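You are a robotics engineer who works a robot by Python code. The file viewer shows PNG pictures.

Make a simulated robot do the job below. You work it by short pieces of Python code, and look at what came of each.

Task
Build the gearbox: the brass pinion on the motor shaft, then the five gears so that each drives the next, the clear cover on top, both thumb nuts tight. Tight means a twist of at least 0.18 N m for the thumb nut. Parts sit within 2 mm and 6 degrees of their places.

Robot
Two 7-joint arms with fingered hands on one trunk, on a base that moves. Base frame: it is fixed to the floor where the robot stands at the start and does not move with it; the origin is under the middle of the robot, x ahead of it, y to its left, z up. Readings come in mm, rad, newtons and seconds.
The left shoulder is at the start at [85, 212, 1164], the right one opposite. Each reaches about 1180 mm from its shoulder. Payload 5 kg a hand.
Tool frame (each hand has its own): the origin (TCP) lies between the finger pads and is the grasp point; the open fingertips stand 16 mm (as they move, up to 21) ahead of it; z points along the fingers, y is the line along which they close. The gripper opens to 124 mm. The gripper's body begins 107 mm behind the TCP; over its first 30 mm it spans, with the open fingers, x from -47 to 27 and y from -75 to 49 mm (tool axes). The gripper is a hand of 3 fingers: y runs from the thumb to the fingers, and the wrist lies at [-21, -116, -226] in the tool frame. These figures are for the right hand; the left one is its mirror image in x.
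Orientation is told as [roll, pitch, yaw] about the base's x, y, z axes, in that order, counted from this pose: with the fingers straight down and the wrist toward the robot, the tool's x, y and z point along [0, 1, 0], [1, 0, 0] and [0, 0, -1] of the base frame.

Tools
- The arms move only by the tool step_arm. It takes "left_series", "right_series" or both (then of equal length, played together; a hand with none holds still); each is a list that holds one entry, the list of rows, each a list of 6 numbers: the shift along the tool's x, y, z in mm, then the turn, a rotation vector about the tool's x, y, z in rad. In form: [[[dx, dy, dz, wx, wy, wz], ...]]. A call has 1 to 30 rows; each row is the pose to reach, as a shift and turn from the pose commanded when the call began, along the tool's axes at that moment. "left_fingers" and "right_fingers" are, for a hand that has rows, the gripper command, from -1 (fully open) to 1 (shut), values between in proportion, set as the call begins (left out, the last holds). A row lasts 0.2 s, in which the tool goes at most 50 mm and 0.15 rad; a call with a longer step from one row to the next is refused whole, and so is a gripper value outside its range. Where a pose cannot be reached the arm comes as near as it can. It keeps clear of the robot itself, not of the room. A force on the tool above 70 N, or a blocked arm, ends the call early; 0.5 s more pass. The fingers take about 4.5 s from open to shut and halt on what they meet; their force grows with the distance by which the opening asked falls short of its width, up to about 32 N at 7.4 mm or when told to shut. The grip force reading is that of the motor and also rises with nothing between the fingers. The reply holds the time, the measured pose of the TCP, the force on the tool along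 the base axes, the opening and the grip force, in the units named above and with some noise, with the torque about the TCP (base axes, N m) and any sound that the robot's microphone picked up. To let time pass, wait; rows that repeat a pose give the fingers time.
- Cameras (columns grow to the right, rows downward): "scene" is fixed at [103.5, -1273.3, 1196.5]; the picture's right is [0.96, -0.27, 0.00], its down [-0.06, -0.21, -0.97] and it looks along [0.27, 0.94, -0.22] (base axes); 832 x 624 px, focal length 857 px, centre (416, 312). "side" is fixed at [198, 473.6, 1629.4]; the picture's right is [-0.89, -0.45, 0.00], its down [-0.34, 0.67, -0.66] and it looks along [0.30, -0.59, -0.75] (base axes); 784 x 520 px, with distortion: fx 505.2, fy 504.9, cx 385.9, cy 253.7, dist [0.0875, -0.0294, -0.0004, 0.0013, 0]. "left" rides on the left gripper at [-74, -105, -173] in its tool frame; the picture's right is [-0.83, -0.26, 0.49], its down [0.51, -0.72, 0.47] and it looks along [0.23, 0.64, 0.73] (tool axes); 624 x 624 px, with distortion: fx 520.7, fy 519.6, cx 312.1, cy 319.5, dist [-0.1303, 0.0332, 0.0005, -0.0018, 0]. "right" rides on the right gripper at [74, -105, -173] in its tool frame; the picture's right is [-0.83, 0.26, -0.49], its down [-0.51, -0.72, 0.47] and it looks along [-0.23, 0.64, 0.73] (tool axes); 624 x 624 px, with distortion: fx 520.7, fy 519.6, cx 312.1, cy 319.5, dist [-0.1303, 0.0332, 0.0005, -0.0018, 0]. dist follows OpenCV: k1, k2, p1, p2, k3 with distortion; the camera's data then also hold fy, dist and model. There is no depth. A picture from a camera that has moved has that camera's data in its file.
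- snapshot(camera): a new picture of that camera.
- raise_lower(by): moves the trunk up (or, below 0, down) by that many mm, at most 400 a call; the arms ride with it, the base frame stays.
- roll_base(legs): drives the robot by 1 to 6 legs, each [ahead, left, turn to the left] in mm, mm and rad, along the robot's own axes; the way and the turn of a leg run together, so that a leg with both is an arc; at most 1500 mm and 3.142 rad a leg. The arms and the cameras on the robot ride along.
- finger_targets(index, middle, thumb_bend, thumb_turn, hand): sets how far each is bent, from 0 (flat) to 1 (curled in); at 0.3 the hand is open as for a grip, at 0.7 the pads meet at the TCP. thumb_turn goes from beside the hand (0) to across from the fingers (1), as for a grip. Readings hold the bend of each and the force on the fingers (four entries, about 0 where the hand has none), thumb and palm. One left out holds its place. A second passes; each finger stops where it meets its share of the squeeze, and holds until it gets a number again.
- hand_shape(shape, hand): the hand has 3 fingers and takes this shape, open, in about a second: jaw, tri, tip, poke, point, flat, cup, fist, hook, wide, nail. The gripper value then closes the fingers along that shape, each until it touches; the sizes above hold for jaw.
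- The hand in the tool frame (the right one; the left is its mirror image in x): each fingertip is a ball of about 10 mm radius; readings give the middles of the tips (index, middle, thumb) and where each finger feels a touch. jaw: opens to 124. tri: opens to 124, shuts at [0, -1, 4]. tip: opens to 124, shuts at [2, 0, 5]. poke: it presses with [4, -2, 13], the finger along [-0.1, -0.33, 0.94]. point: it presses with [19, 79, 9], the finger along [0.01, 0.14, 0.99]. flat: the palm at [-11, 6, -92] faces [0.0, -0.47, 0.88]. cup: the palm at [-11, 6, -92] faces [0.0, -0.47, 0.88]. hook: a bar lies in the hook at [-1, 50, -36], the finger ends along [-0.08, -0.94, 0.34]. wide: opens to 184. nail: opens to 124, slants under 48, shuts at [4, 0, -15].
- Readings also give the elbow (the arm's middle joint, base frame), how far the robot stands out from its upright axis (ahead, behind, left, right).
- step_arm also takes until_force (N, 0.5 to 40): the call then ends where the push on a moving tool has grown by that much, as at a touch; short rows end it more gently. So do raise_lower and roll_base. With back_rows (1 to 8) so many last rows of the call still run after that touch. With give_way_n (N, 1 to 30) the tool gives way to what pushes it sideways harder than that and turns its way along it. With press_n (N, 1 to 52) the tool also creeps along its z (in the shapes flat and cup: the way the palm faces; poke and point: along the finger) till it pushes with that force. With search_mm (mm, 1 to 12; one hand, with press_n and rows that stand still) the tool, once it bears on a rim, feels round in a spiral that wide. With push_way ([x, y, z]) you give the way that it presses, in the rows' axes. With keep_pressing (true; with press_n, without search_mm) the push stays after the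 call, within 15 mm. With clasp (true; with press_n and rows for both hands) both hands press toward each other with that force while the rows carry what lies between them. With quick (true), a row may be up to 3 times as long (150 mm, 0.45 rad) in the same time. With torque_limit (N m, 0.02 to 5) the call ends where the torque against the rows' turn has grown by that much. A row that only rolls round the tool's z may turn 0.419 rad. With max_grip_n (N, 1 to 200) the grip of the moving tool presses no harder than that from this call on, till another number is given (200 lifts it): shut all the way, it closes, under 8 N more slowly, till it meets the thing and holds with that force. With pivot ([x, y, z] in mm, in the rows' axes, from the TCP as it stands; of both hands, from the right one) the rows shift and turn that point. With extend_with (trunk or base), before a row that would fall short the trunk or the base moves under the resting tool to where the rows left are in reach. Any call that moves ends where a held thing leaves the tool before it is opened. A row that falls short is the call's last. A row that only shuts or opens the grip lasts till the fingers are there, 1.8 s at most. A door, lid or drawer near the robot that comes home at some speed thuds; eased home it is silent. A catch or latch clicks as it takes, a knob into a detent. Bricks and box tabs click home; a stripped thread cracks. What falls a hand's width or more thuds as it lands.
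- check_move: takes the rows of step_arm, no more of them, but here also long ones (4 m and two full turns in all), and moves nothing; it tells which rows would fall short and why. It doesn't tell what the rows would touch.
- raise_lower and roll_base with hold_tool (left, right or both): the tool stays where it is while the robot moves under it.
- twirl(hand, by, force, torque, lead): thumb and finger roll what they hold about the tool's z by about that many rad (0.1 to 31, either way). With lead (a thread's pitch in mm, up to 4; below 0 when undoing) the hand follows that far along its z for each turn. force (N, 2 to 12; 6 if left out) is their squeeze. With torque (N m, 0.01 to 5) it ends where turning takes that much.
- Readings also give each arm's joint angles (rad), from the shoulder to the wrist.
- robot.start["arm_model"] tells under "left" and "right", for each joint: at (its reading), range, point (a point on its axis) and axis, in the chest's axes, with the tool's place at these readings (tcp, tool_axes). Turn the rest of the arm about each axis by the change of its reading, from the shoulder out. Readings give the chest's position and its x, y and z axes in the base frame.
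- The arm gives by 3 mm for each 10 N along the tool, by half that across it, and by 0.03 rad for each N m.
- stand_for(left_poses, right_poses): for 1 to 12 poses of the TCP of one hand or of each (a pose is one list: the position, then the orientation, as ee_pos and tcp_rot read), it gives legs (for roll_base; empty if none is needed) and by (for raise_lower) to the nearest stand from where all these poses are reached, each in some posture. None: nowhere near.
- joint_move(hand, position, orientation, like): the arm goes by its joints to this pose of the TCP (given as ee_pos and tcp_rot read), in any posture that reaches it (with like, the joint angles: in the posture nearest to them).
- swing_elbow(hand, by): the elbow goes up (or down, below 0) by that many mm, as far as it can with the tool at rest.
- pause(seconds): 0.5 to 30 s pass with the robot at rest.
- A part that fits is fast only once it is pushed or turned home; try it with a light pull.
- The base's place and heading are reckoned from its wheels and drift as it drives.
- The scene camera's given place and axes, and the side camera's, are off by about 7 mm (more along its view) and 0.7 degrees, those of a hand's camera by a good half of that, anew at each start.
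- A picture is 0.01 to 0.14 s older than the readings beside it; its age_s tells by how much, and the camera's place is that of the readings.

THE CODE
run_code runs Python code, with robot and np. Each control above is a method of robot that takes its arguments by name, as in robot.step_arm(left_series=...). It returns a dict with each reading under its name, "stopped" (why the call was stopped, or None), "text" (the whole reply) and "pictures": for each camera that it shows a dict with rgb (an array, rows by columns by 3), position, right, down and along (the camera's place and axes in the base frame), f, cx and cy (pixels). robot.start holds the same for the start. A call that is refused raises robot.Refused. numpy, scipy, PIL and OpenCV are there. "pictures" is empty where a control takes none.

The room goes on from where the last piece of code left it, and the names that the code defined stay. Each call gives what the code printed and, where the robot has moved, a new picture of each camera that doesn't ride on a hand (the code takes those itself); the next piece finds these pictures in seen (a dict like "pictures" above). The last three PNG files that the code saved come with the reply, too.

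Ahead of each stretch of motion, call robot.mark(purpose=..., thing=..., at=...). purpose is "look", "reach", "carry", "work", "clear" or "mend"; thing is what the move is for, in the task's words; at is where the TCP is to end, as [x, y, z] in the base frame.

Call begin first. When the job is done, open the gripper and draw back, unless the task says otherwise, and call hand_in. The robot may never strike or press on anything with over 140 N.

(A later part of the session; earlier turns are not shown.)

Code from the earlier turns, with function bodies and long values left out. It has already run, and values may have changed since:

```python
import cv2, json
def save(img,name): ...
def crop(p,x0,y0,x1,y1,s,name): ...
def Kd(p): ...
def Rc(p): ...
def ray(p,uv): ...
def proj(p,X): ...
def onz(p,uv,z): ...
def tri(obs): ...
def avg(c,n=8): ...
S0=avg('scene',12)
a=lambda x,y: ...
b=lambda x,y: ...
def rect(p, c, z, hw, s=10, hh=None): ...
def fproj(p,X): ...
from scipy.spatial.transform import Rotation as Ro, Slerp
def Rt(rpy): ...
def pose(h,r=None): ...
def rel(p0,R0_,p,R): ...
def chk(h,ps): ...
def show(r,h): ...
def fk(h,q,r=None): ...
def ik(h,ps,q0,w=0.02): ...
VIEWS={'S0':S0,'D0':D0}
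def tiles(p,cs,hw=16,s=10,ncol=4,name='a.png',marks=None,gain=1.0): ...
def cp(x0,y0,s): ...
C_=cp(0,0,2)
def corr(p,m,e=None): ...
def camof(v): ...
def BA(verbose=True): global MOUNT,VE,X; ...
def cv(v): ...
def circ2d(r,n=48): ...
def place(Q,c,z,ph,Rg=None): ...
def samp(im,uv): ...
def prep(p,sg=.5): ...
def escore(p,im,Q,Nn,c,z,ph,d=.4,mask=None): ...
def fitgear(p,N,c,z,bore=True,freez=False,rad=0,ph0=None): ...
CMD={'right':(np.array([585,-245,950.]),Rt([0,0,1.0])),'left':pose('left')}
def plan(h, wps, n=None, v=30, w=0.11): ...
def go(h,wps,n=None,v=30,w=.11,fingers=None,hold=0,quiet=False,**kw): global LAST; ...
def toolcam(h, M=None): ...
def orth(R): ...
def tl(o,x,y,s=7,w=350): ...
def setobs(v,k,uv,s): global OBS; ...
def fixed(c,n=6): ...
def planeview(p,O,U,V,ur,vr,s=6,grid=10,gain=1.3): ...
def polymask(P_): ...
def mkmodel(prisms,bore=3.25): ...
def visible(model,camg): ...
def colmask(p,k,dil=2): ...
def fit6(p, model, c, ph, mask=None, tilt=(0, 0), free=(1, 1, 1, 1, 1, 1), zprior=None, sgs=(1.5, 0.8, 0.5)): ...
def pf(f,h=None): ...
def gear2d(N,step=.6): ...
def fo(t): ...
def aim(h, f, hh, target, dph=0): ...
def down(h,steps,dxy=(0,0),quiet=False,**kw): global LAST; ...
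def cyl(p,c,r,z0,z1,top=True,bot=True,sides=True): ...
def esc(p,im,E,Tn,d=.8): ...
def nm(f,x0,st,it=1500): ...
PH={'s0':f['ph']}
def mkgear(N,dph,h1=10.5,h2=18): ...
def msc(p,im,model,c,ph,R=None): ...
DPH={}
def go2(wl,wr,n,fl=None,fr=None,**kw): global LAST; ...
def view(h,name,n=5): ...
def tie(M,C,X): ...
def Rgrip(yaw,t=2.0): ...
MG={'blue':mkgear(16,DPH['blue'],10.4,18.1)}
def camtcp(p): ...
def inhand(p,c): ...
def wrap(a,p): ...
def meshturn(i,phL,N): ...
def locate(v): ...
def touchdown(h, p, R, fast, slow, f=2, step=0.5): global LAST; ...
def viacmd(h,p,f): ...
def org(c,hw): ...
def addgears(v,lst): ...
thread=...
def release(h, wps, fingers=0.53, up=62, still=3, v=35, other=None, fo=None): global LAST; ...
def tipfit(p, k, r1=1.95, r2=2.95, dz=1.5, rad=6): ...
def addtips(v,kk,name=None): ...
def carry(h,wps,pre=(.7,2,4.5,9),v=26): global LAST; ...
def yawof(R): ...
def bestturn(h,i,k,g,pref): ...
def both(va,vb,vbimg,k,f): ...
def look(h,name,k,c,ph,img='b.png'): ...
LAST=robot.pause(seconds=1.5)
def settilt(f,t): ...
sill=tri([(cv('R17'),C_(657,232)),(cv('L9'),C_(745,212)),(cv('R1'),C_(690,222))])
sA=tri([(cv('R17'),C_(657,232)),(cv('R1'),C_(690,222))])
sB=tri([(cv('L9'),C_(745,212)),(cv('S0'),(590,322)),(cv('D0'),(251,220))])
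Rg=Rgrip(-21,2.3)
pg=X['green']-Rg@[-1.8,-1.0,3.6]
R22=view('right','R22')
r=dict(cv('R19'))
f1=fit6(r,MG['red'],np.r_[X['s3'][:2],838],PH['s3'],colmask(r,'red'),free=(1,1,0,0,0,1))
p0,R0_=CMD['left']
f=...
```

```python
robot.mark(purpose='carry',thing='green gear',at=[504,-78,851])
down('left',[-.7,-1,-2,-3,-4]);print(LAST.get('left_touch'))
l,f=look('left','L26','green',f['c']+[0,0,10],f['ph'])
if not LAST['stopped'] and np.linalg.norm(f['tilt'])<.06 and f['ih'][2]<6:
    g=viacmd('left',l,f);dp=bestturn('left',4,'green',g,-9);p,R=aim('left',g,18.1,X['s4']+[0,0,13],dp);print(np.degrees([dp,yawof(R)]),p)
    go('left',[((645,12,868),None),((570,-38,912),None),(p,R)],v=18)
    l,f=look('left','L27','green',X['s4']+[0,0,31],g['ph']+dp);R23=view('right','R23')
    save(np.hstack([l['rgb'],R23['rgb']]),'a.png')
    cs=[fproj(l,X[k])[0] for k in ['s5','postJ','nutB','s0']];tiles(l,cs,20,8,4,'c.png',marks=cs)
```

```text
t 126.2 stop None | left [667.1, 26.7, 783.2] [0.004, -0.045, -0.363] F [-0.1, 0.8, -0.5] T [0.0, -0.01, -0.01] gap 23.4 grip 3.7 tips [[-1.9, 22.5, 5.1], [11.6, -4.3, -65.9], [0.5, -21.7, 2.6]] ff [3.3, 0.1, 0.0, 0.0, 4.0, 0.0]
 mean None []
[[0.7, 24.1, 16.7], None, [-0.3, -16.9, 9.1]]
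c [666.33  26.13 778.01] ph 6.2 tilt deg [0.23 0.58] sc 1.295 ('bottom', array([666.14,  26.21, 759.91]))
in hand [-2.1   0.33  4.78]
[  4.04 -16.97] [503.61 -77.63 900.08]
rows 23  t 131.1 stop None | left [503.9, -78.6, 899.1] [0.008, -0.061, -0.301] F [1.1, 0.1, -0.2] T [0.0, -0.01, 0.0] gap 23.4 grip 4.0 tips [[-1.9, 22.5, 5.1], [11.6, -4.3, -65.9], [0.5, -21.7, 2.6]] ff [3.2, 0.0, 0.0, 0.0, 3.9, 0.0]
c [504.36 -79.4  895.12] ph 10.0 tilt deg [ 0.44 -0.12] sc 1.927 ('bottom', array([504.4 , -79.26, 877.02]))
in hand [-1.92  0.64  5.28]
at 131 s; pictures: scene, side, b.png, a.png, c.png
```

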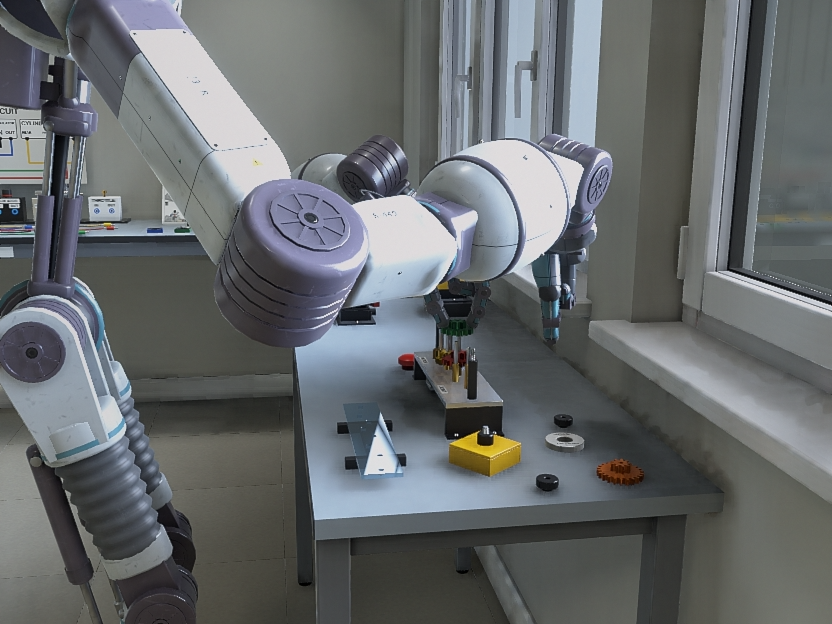

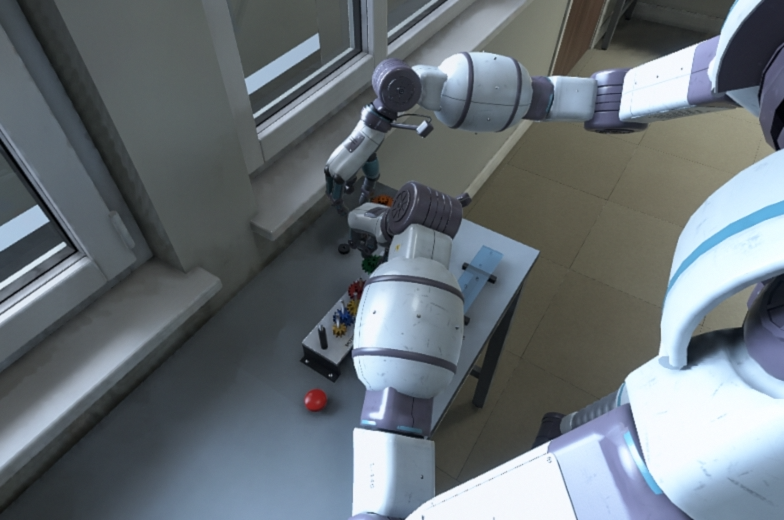

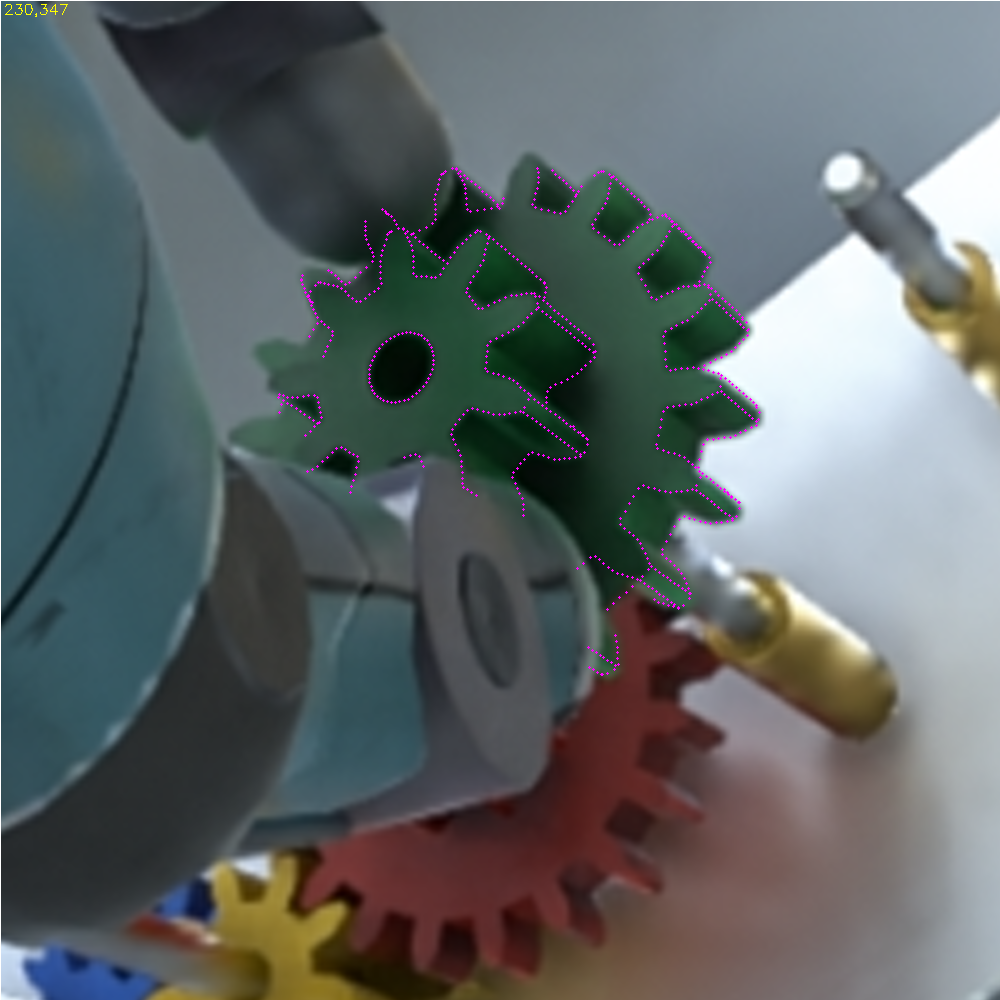

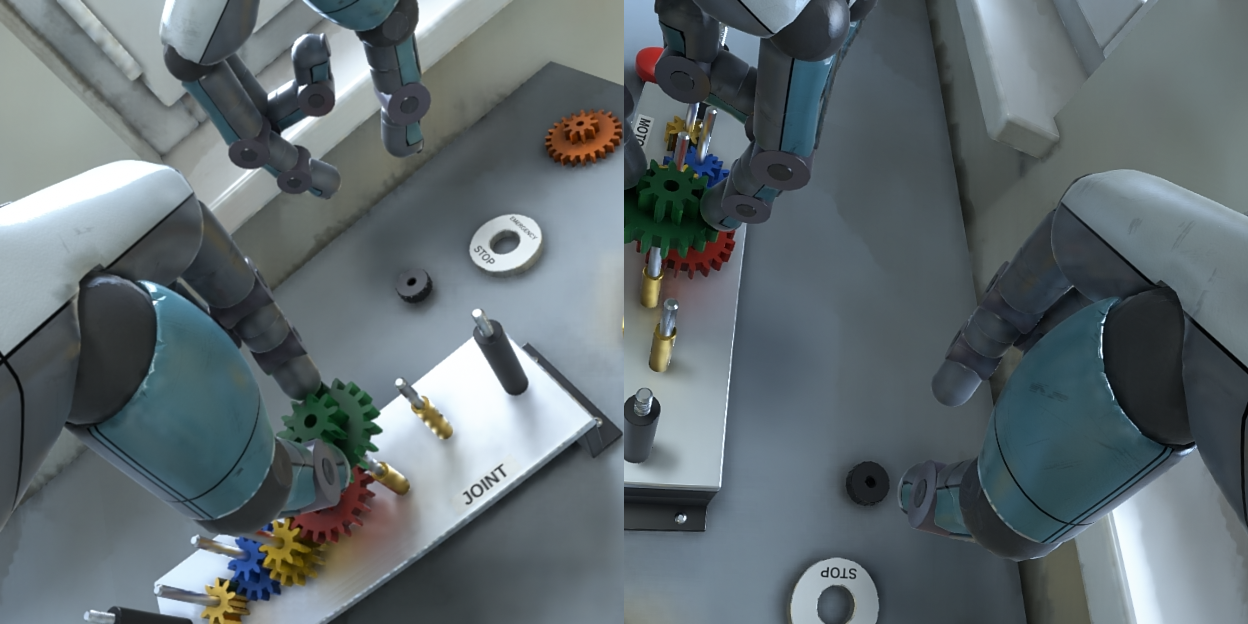

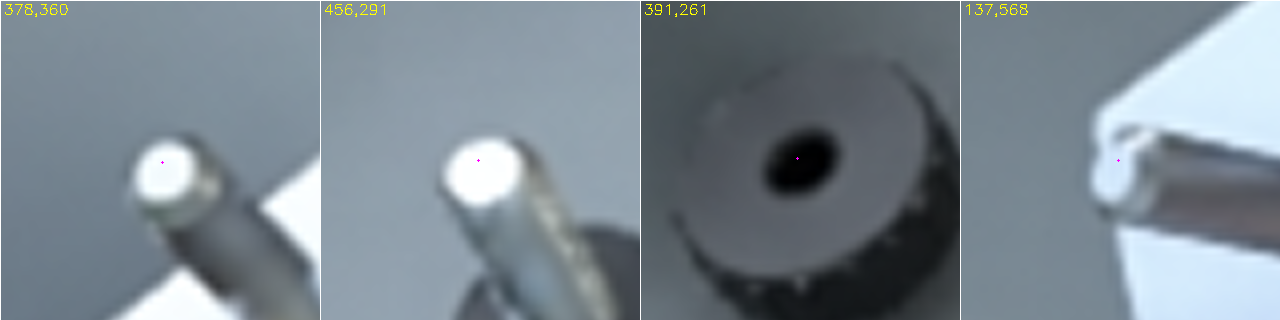

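```python
for k,o,x,y in [('s5',(378,360),165,170),('postJ',(456,291),483,171),('nutB',(391,261),801,162),('s0',(137,568),1116,172)]: setobs('L27',k,tl(o,x,y,8,320),.35)
addgears('L27',['g2','orange']);locate('L27')
def track(vn,vo,keys,hw=9,rad=5):
    po=cv(vo);A=cv2.cvtColor(po['rgb'],cv2.COLOR_RGB2GRAY).astype(np.float32);B=cv2.cvtColor(VIEWS[vn]['rgb'],cv2.COLOR_RGB2GRAY).astype(np.float32)
    for k in keys:
        uv=fproj(po,X[k])[0];t=cv2.getRectSubPix(A,(2*hw+1,)*2,tuple(map(float,uv)))
        sc=lambda d:-np.corrcoef(t.ravel(),cv2.getRectSubPix(B,(2*hw+1,)*2,tuple(map(float,uv+d))).ravel())[0,1]
        g=range(-rad,rad+1);d=min((sc(np.array([i,j])),i,j) for i in g for j in g)[1:];s=nm(sc,d,.3);print(k,s.x,round(s.fun,3))
        if s.fun<-.8: setobs(vn,k,uv+s.x,.3)
track('R23','R19',['s5','postJ','nutB','cFR']);locate('R23')
f=both('L27','R23','R23','green',f);print(X['s4'])
```

```text
g2 [510.53 -13.62 829.34] 24.07422325026418 2.36
orange [ 630.37 -363.47  768.63] 16.078801790935948 1.71
locate L27 [ 0.59 -0.21  0.01 -0.16 -0.07  0.05] res [ 0.1   0.64  0.15 -0.13 -0.22  1.41 -0.31 -0.84  0.32 -0.04 -0.28 -0.89]
s5 [ 0.94 -0.82] -0.399
postJ [ 1.14 -0.73] -0.891
nutB [ 1.23 -0.44] -0.987
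cFR [ 1.17 -0.43] -0.99
locate R23 [-0.06 -0.12  0.04  0.01 -0.04 -0.01] res [-0.07  0.13  0.19  0.17 -0.06 -0.28]
c [504.79 -79.65 895.36] ph 10.0 tilt deg [ 0.42 -0.43] sc 1.985 ('bottom', array([504.93, -79.52, 877.26]))
c [504.66 -80.92 896.25] ph 9.8 tilt deg [-0.61 -0.67] sc 1.49 ('bottom', array([504.87, -81.11, 878.15]))
[504.83 -79.71 895.11] [0.2, 0.2]
[503.57 -79.8  864.21]
at 131 s; pictures: none, as the robot has not moved
```

```python
settilt(f,[0,-.4])
dp=meshturn(4,f['ph']+DPH['green'],18);print(np.degrees(dp));p,R=aim('left',f,18.1,X['s4']+[0,0,3],dp);PH['s4']=f['ph']+dp
st=[1.5,1,1,1,1,1,1.5,2.5,4,5,4,2.5]+[1.2]*4+[1.5,1.5,1.2,1,1,.8,.7];print(sum(st))
thread('left',p,R,3,st,F=2.2)
L28=view('left','L28');R24=view('right','R24');save(np.hstack([crop(L28,220,300,520,600,3,'a.png'),crop(R24,0,120,225,345,4,'a.png')]),'a.png')
r=dict(cv('R23'));r['rgb']=R24['rgb']
f1=fit6(r,MG['green'],np.r_[X['s4'][:2],847],PH['s4'],colmask(r,'green'),free=(1,1,0,0,0,1));pf(f1)
```

```text
0.08452815245765927
38.5
t 134.5 stop stopped in row 15 (left hand): the force on the tool changed by as much as was asked; the commanded pose now lies on the row's line, as far along as the tool got | left [502.8, -76.4, 871.4] [0.008, -0.052, -0.295] F [0.4, 1.9, -0.1] T [-0.01, -0.01, -0.01] gap 23.3 grip 5.6 tips [[-2.4, 20.1, 5.2], [11.6, -4.4, -67.0], [0.5, -19.5, 3.5]] ff [2.7, 0.0, 0.0, 0.0, 2.9, 0.0]
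[[-4.0, 14.7, 7.3], None, [-4.2, -16.4, 8.9]] [502.39 -77.72 871.4 ]
c [503.67 -80.55 847.  ] ph 6.8 tilt deg [0. 0.] sc 0.707
at 135 s; pictures: scene, side, a.png
```

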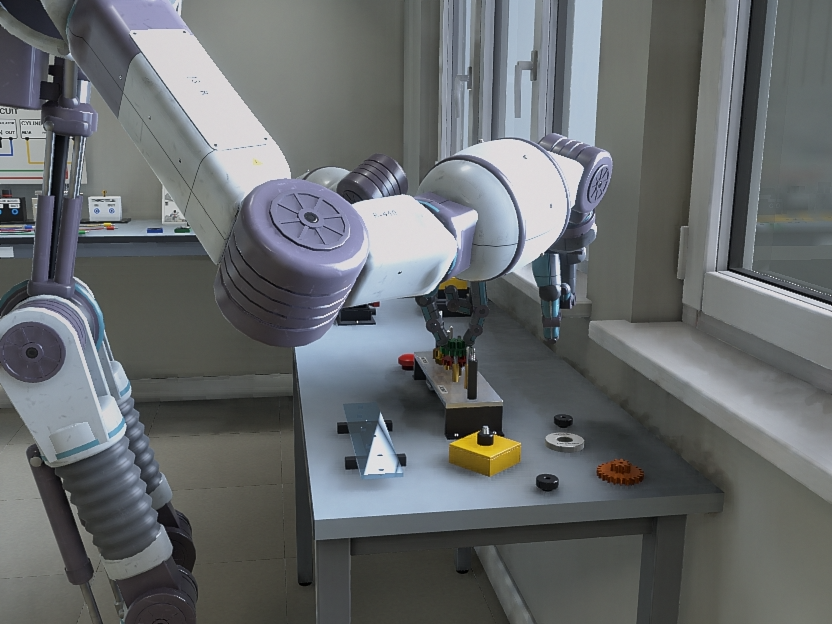

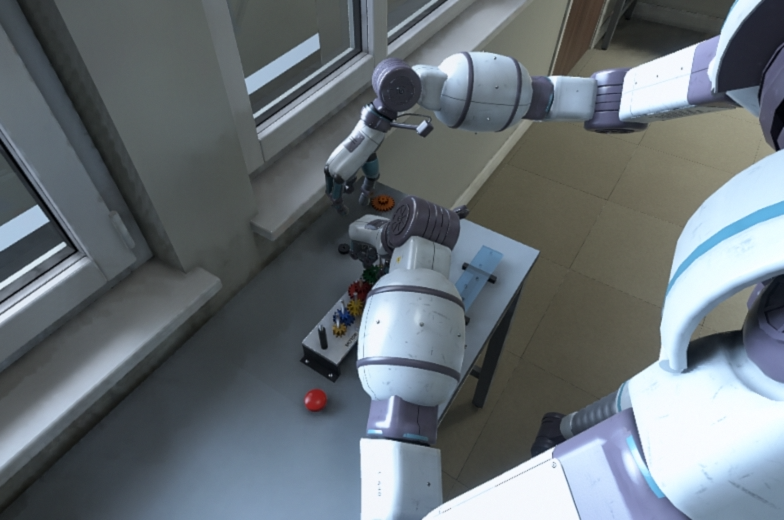

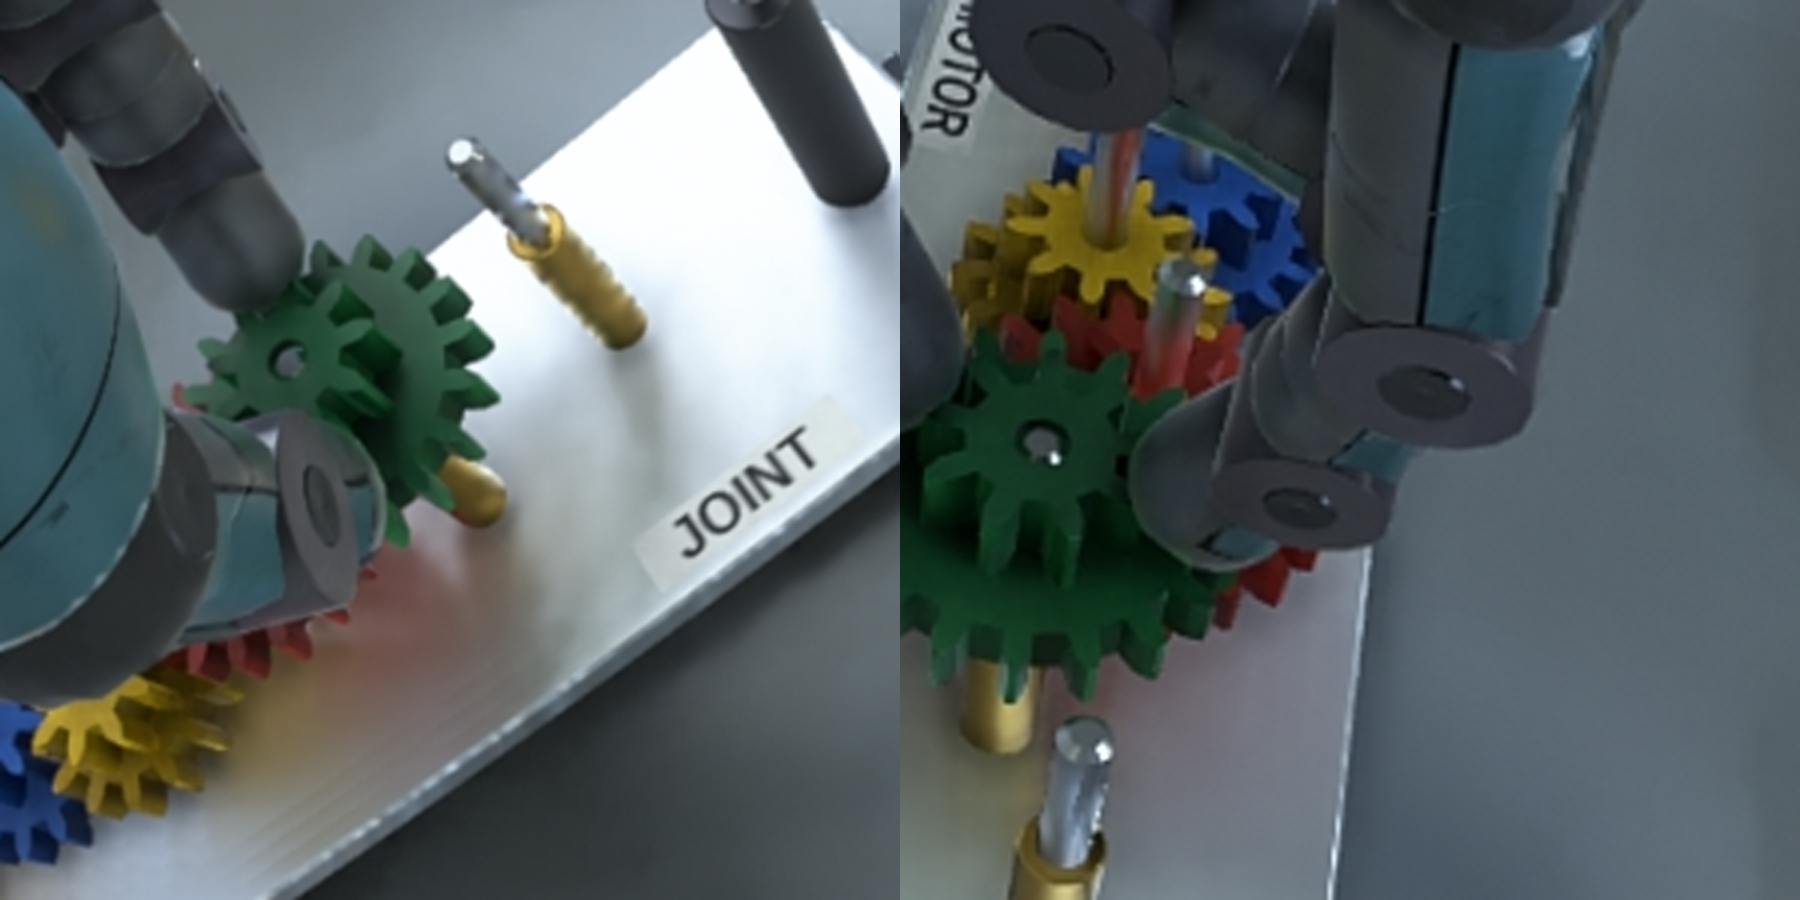

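```python
f1=fit6(r,MG['green'],np.r_[X['s4'][:2],866],PH['s4'],colmask(r,'green',3),sgs=(3,1.5,.8,.5));pf(f1,18.1)
l=cv('L28');f=fit6(l,MG['green'],np.r_[X['s4'][:2],866],PH['s4'],colmask(l,'green',3),sgs=(3,1.5,.8,.5));pf(f,18.1);print(inhand(l,f['c']))
print(np.degrees(meshturn(4,f['ph']+DPH['green'],18)))
tiles(l,[(330,447)],100,5,1,'b.png',marks=f['uv']);
```

```text
c [503.14 -80.95 864.88] ph 8.4 tilt deg [ 2.09 -0.35] sc 1.295 ('bottom', array([503.25, -80.29, 846.79]))
c [503.62 -79.92 864.79] ph 8.2 tilt deg [ 2.34 -0.7 ] sc 1.918 ('bottom', array([503.84, -79.18, 846.71]))
[-3.47  1.15  7.45]
1.935481916006019
at 135 s; pictures: b.png
```

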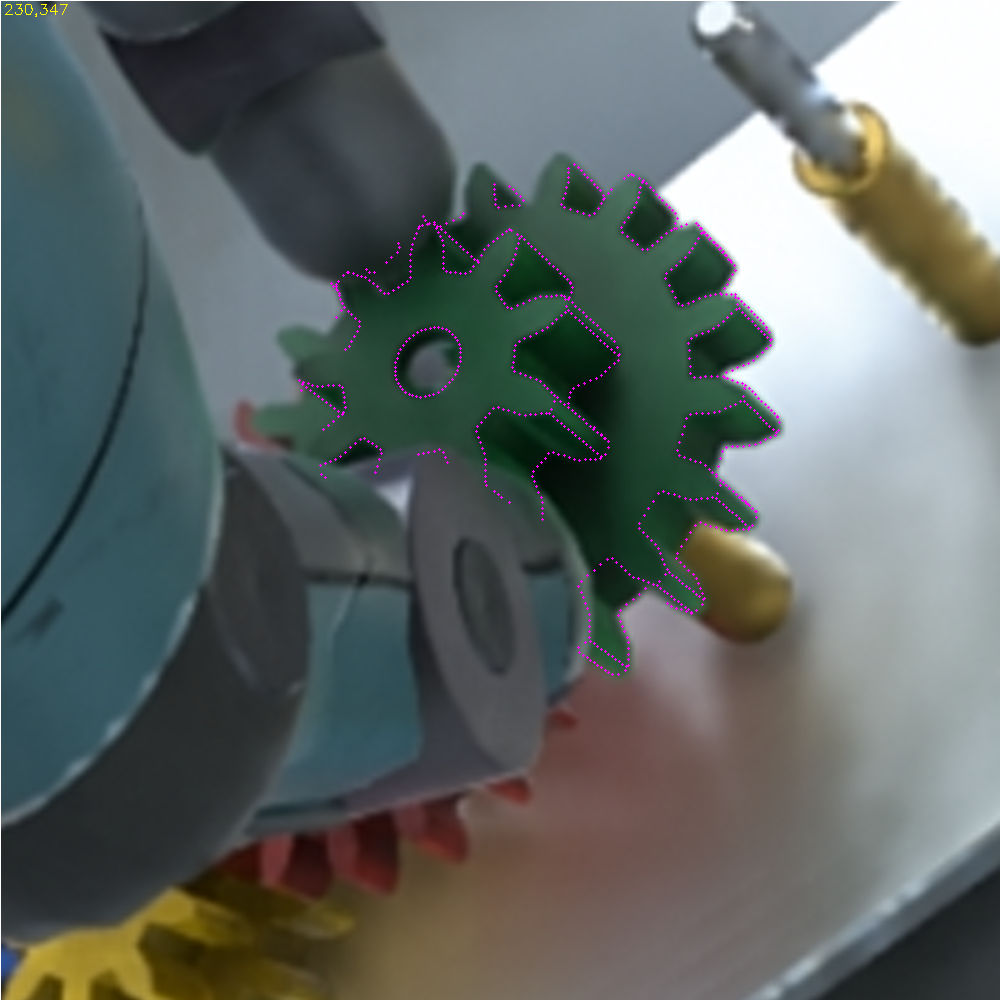

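```python
CMD['left']=(np.array([502.4,-77.7,871.9]),CMD['left'][1]);p0,R0_=CMD['left'];E=Ro.from_rotvec([0,0,np.radians(1.9)]).as_matrix()
thread('left',p0+[.3,1.5,-5.5],E@R0_,3,[1.2]*4+[1.5,1.5,1.2,1,1,.8,.7],F=3.5)
L29=view('left','L29');R24=view('right','R24');save(np.hstack([crop(L29,220,300,520,600,3,'a.png'),crop(R24,0,120,225,345,4,'a.png')]),'a.png')
r['rgb']=R24['rgb'];f1=fit6(r,MG['green'],np.r_[X['s4'][:2],847],PH['s4'],colmask(r,'green'),free=(1,1,0,0,0,1));pf(f1)
```

```text
t 137.7 stop None | left [502.1, -76.0, 854.4] [0.002, -0.055, -0.264] F [-0.6, 0.5, 0.3] T [-0.01, 0.02, 0.01] gap 21.2 grip 3.8 tips [[-2.4, 20.1, 5.2], [12.2, -4.0, -65.2], [0.5, -19.5, 3.5]] ff [2.7, 0.0, 0.0, 0.0, 2.6, 0.0]
[[-4.3, 14.3, 6.8], None, [-3.7, -13.0, 8.0]] [502.7 -76.2 853.9]
c [503.14 -80.56 847.  ] ph 12.0 tilt deg [0. 0.] sc 1.248
at 138 s; pictures: scene, side, a.png
```

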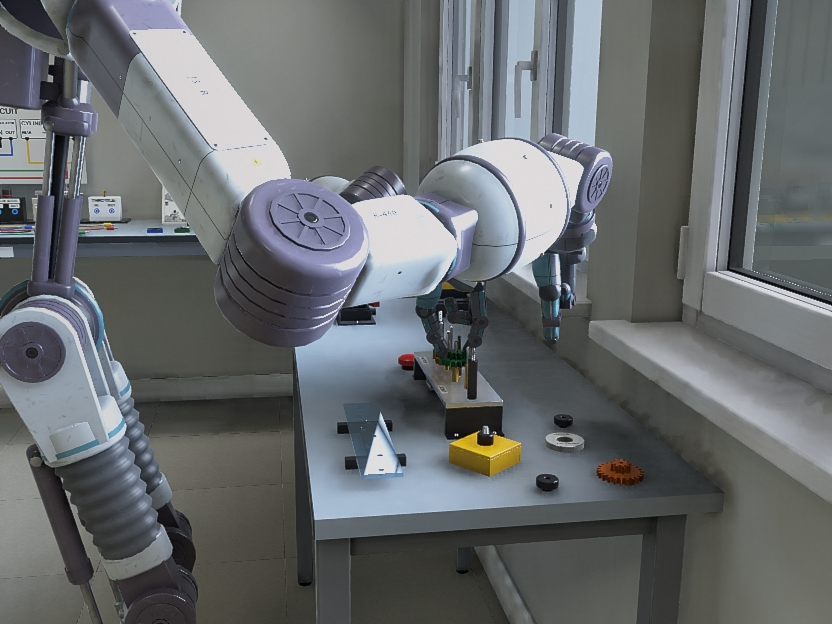

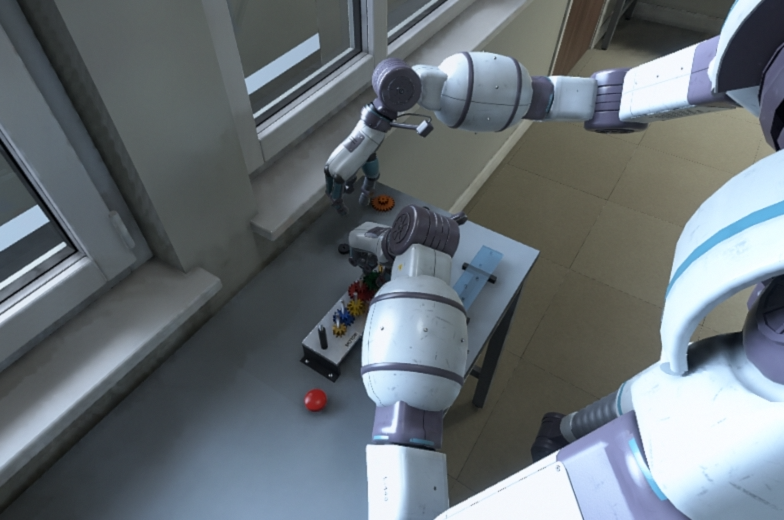

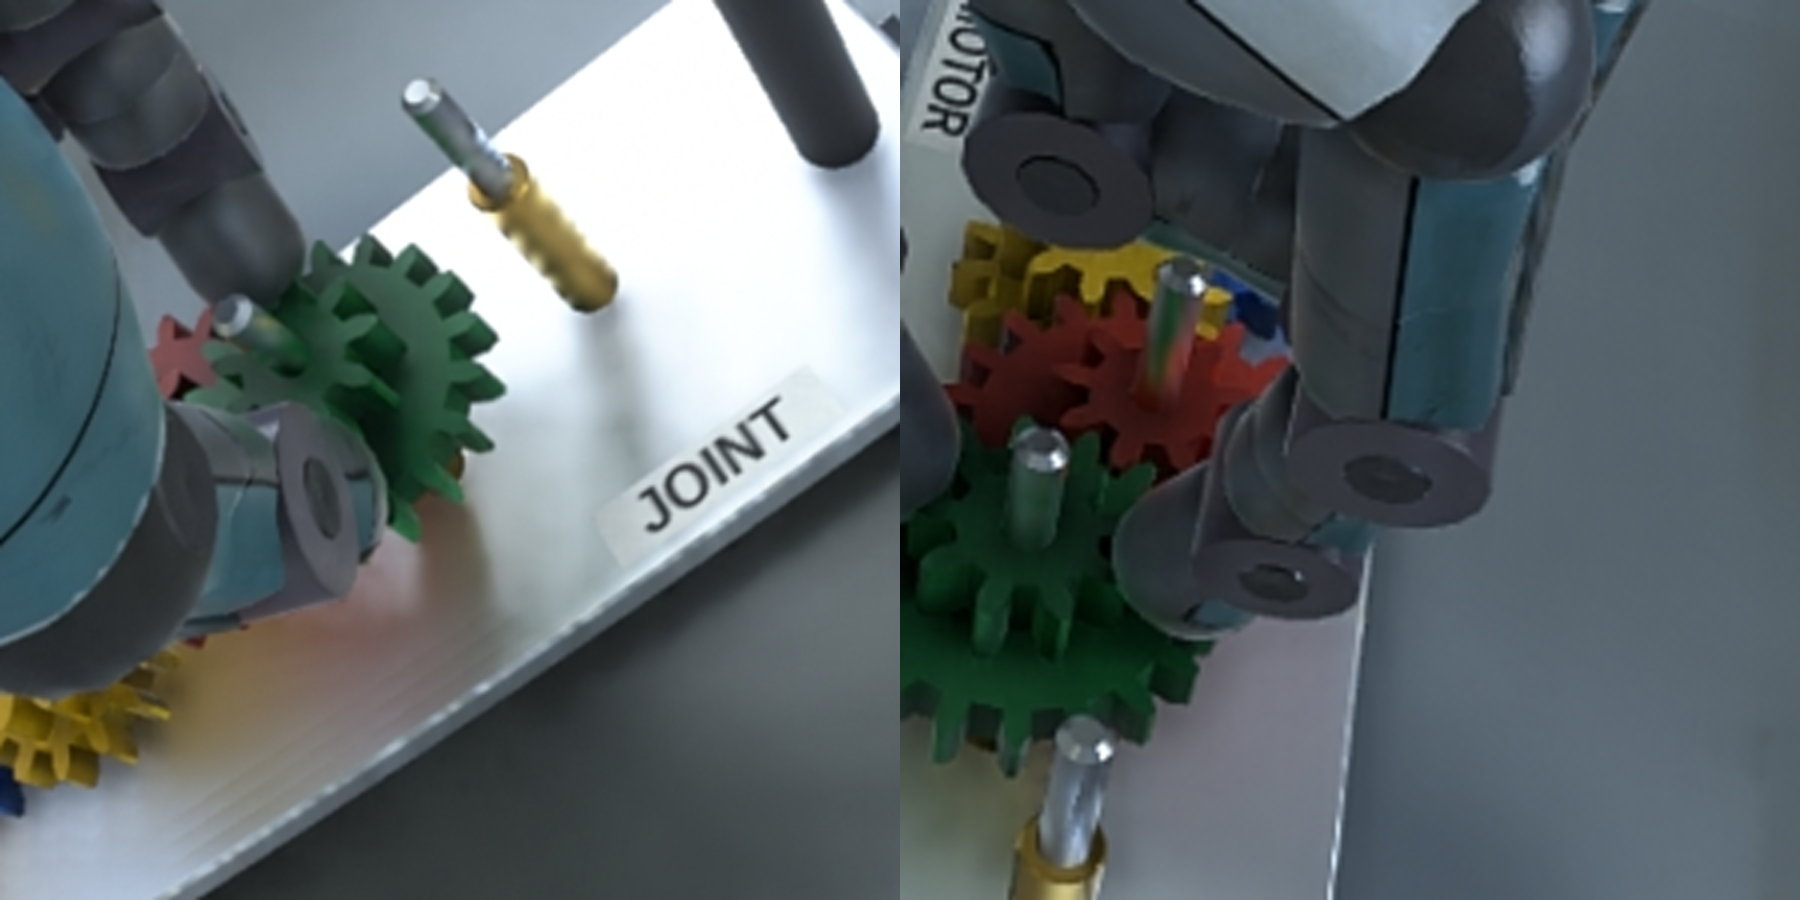

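```python
d=fixed('side');s=fixed('scene')
sB=tri([(cv('L9'),C_(745,212)),(cv('S0'),(590,322))]);print(sB,fproj(d,sB[0]),sA[0],fproj(d,sA[0]))
print([onz(cv('S0'),uv,876) for uv in [(590,322),(700,366),(831,420)]],[onz(d,uv,876) for uv in [(252,222),(350,152),(450,72)]])
save(np.hstack([crop(S0,570,280,832,480,3,'a.png'),crop(d,190,100,440,300,3,'a.png')]),'a.png')
def camat(h,p,R):
    tc=dict(toolcam(h));M=Rc(tc)@R.T;tc['position']=np.array(p)+R@tc['position'];tc['right'],tc['down'],tc['along']=M;return tc
print(fproj(camat('left',(425,250,950),Rgrip(-42,12)),np.array([X['postM'],X['s2'],X['s5']+[0,0,30],X['postJ']+[0,0,20],X['cov1'],X['cov3']])))
# outline of the right hand as seen from the left camera
O,R=camtcp(cv('R23'));save(planeview(cv('L27'),O,-R[:,1],R[:,2],(-80,70),(-120,20),s=5),'b.png')
```

```text
(array([736.03, -63.51, 877.7 ]), [1.3, 1.3]) [[270.48 232.11]] [752.8   82.86 876.06] [[217.33 279.67]]
[array([736.51, -61.23, 876.  ]), array([ 763.22, -326.49,  876.  ]), array([ 781.18, -546.43,  876.  ])] [array([788.48, -71.39, 876.  ]), array([ 723.14, -370.99,  876.  ]), array([ 648.47, -819.07,  876.  ])]
[[384.53 243.93]
 [457.99 169.22]
 [491.34  65.96]
 [517.89  36.34]
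 [727.03 217.49]
 [742.69  29.94]]
at 138 s; pictures: a.png, b.png
```

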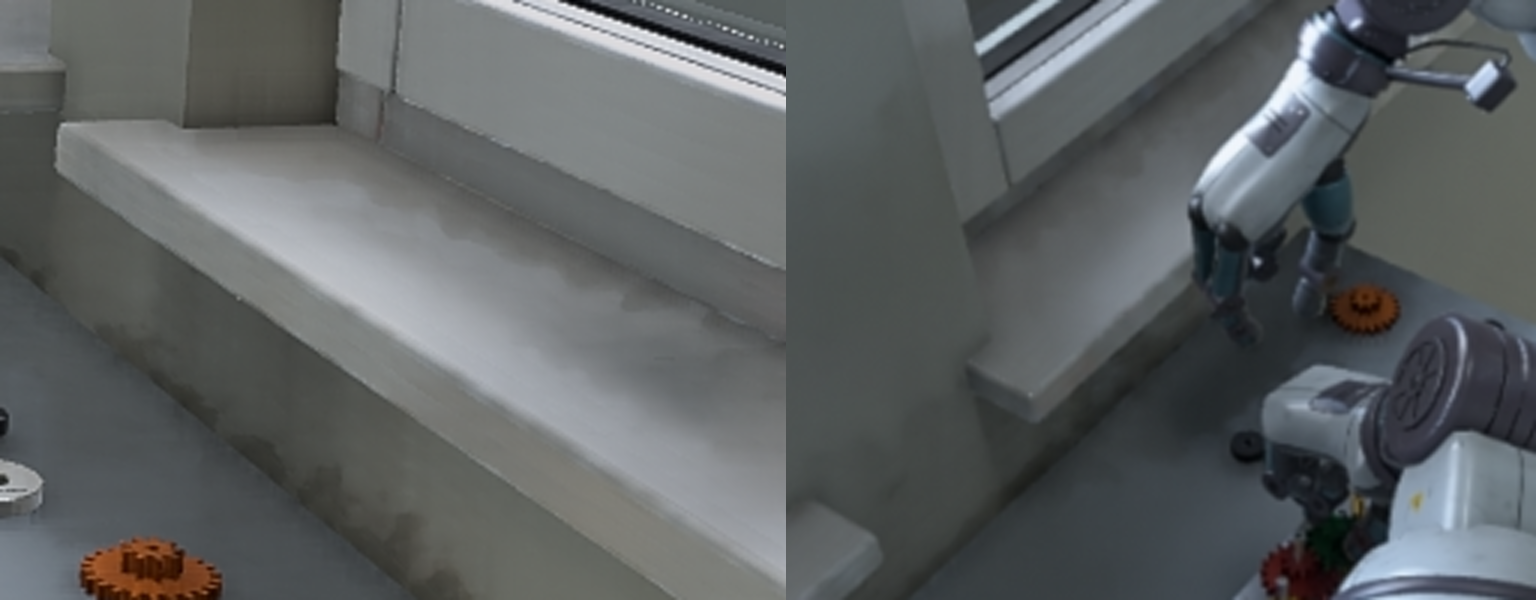

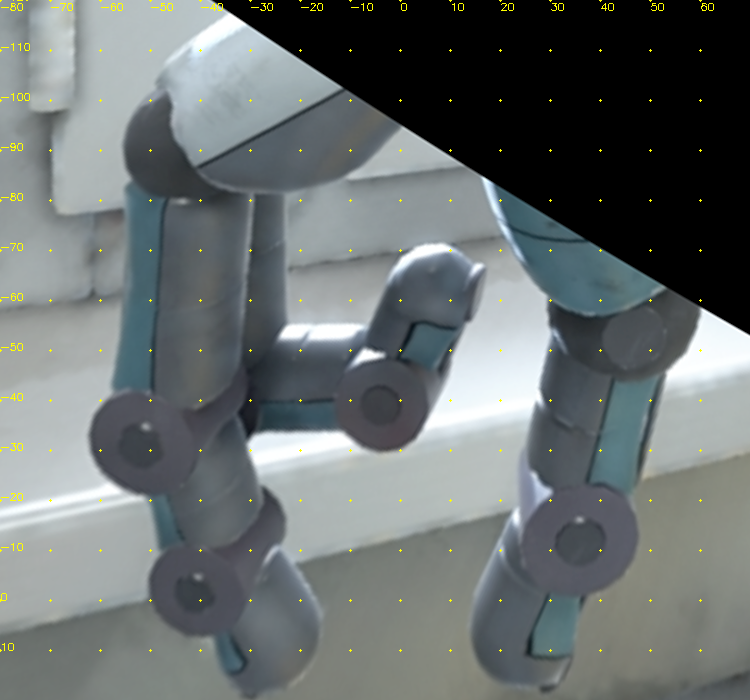

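```python
l=cv('L27');c,phO,_=fitgear(l,9,X['orange'],X['orange'][2],rad=.7);cL,phL,_=fitgear(l,22,c,c[2]-10.4,bore=False)
r0=cv('R0');c_,phO2,_=fitgear(r0,9,X['orange'],X['orange'][2],rad=.7);phL2=fitgear(r0,22,c_,c[2]-10.4,bore=False)[1];print(c,c_,np.degrees([phO,phL,phO2,phL2]))
phO=(phO+phO2)/2;phL=(phL+phL2)/2;DPH['orange']=phL-phO;MG['orange']=mkgear(22,DPH['orange'],10.4,18.1)
yaw=np.degrees(phL)+360/22*3.5-2.3;print(yaw)
Rg=Rgrip(yaw,2.3);pg=X['orange']-Rg@[1.5,-1.0,3.5]
robot.mark(purpose='clear',thing='green gear',at=[425,250,950])
release('left',[((480,20,930),None),((425,250,950),Rgrip(-42,12))],fingers=0.45,up=42,v=40,other=[(pg+[-4,12,75],Rg),(pg+[0,0,14],Rg)],fo=0.35)
robot.mark(purpose='reach',thing='orange gear',at=[float(x) for x in pg])
r,f=look('right','R25','orange',X['orange'],phO);L30=view('left','L30');crop(L30,312,0,624,360,3,'a.png');
```

```text
[ 631.7  -364.29  768.63] [ 631.67 -364.54  768.63] [16.15 14.57 16.47 14.57]
69.5412215504977
t 142.8 stop None | left [425.0, 247.9, 948.5] [0.007, -0.213, -0.731] F [0.1, -0.2, -0.4] T [0.02, 0.03, -0.02] gap 32.9 grip 0.2 tips [[-1.0, 27.6, 5.3], [11.8, -3.2, -56.7], [-0.7, -26.9, 2.3]] ff [0.0, 0.1, 0.0, 0.0, 0.1, 0.0]
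t 142.8 stop None | right [632.7, -364.6, 785.5] [0.001, -0.041, 1.211] F [-0.3, 0.8, 0.5] T [0.0, 0.02, 0.01] gap 39.1 grip 0.0 tips [[0.5, 30.4, 5.1], [-12.6, -3.8, -57.6], [0.0, -30.7, 3.6]] ff [0.1, 0.0, 0.1, 0.2, 0.0, 0.0]
c [ 630.95 -364.19  767.59] ph 16.4 tilt deg [-0.14  0.17] sc 1.829 ('bottom', array([ 630.89, -364.24,  749.49]))
in hand [ 0.19 -0.47 17.99]
at 143 s; pictures: scene, side, b.png, a.png
```

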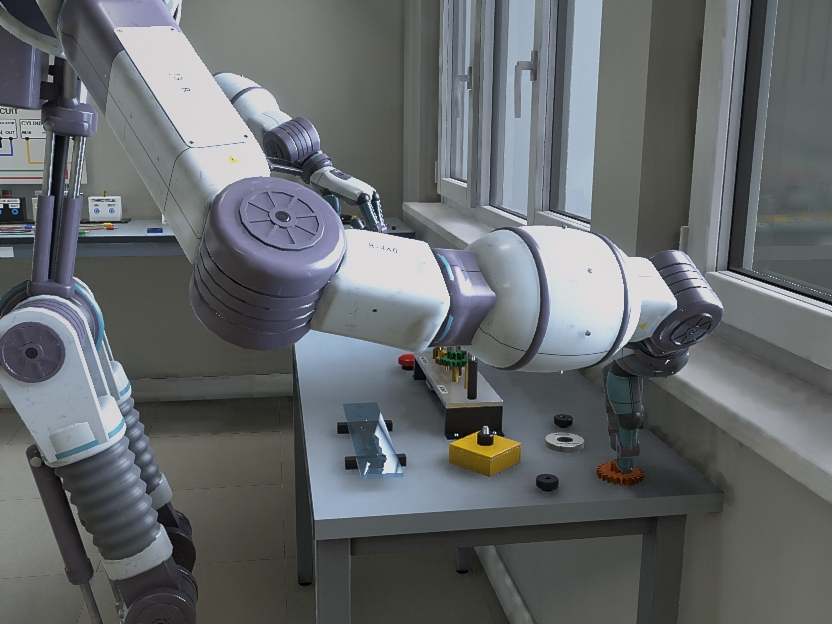

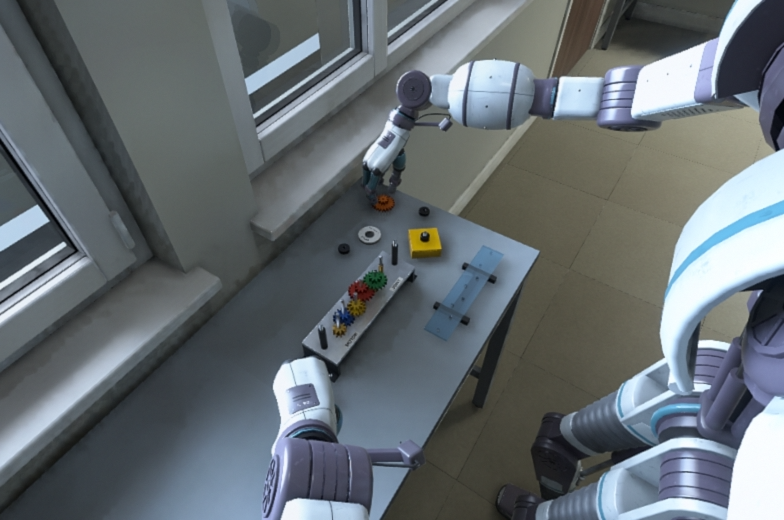

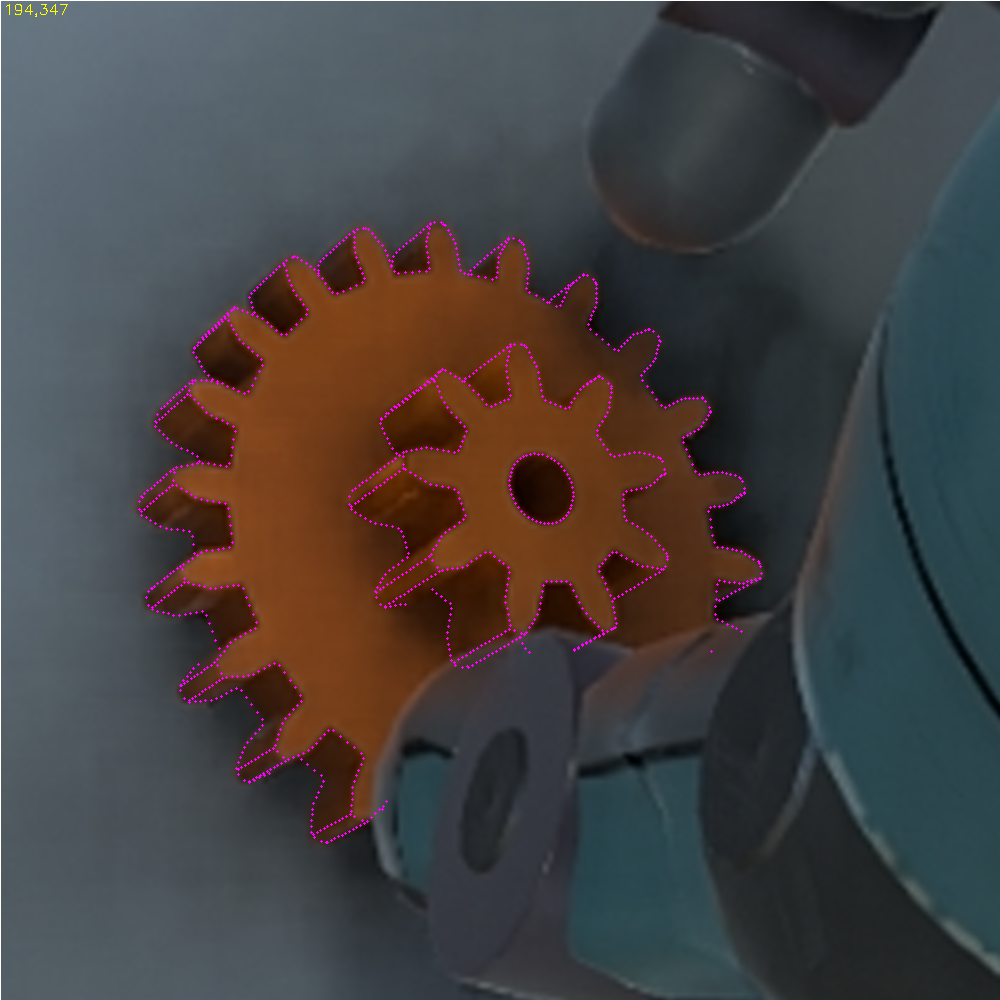

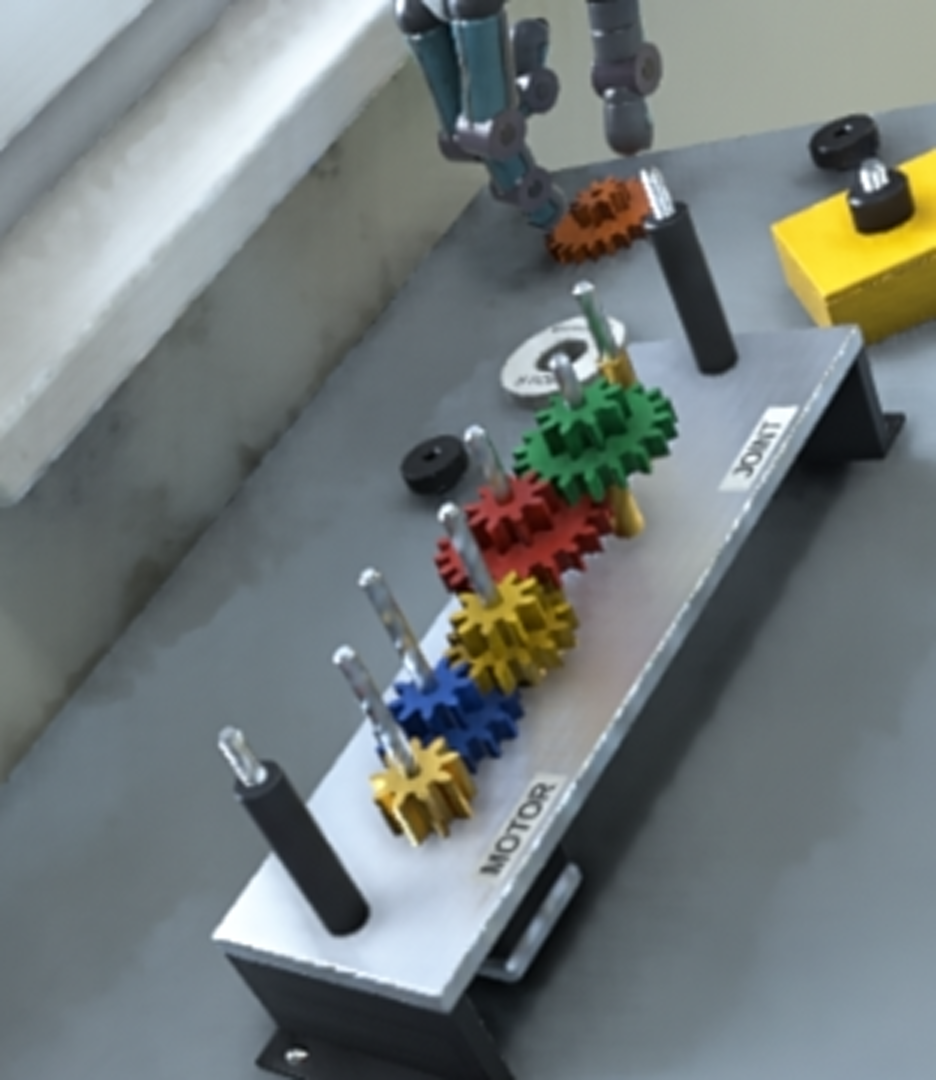

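```python
p0,R0_=CMD['right']
go('right',[(p0+R0_@(f['ih']-[.5,-.5,3.4]),R0_)],n=3,hold=1)
r,f=look('right','R26','orange',X['orange'],phO)
if 2.5<f['ih'][2]<4.1:
    down('right',[0]*5,fingers=1,max_grip_n=8);print(LAST.get('right_touch'))
    r,f=look('right','R27','orange',f['c'],f['ph'])
F_=cp(312,0,3)
for k,uv in dict(postM=F_(230,736),s0=F_(344,655),s1=F_(369,577),s2=F_(448,510),s3=F_(475,432),s5=F_(583,288),cNL=F_(446,995),cNR=F_(858,326),nutB=F_(433,455),nutA=F_(844,130)).items(): setobs('L30',k,uv,.6)
addgears('L30',['g0','g2','g3']);l=locate('L30')
f1=fit6(l,MG['green'],np.r_[X['s4'][:2],847],np.radians(11),colmask(l,'green'),free=(1,1,0,0,0,1));pf(f1);PH['s4']=f1['ph']
```

```text
rows 4  t 144.1 stop None | right [633.0, -364.1, 771.7] [0.0, -0.039, 1.213] F [-0.1, 0.3, 1.4] T [-0.07, 0.03, -0.01] gap 39.4 grip 0.2 tips [[0.5, 30.4, 5.1], [-12.6, -3.8, -57.6], [0.0, -30.7, 3.6]] ff [0.0, 0.0, 0.0, 0.0, 1.9, 0.0]
c [ 631.55 -364.08  768.03] ph 16.3 tilt deg [-0.07  0.35] sc 1.755 ('bottom', array([ 631.44, -364.1 ,  749.93]))
in hand [ 0.49 -0.59  4.32]
g0 [514.68  44.05 817.75] 12.576685853518434 1.74
g2 [508.49 -10.24 829.34] 24.342140266964268 1.75
g3 [515.78 -45.71 838.  ] 8.972339805892455 1.29
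locate L30 [ 0.12 -0.35  1.94 -0.29 -0.15  0.01] res [-1.5  -1.29 -0.27 -1.83 -0.19 -1.21 -0.2  -0.68 -0.67 -1.34 -0.32 -1.9  -3.57 -0.07  0.69 -2.17 -0.91  0.21 -1.58  0.58  1.1   1.26  1.06  0.25
  0.99  2.01]
c [504.06 -80.37 847.  ] ph 11.0 tilt deg [0. 0.] sc 2.107
at 144 s; pictures: scene, side, b.png
```

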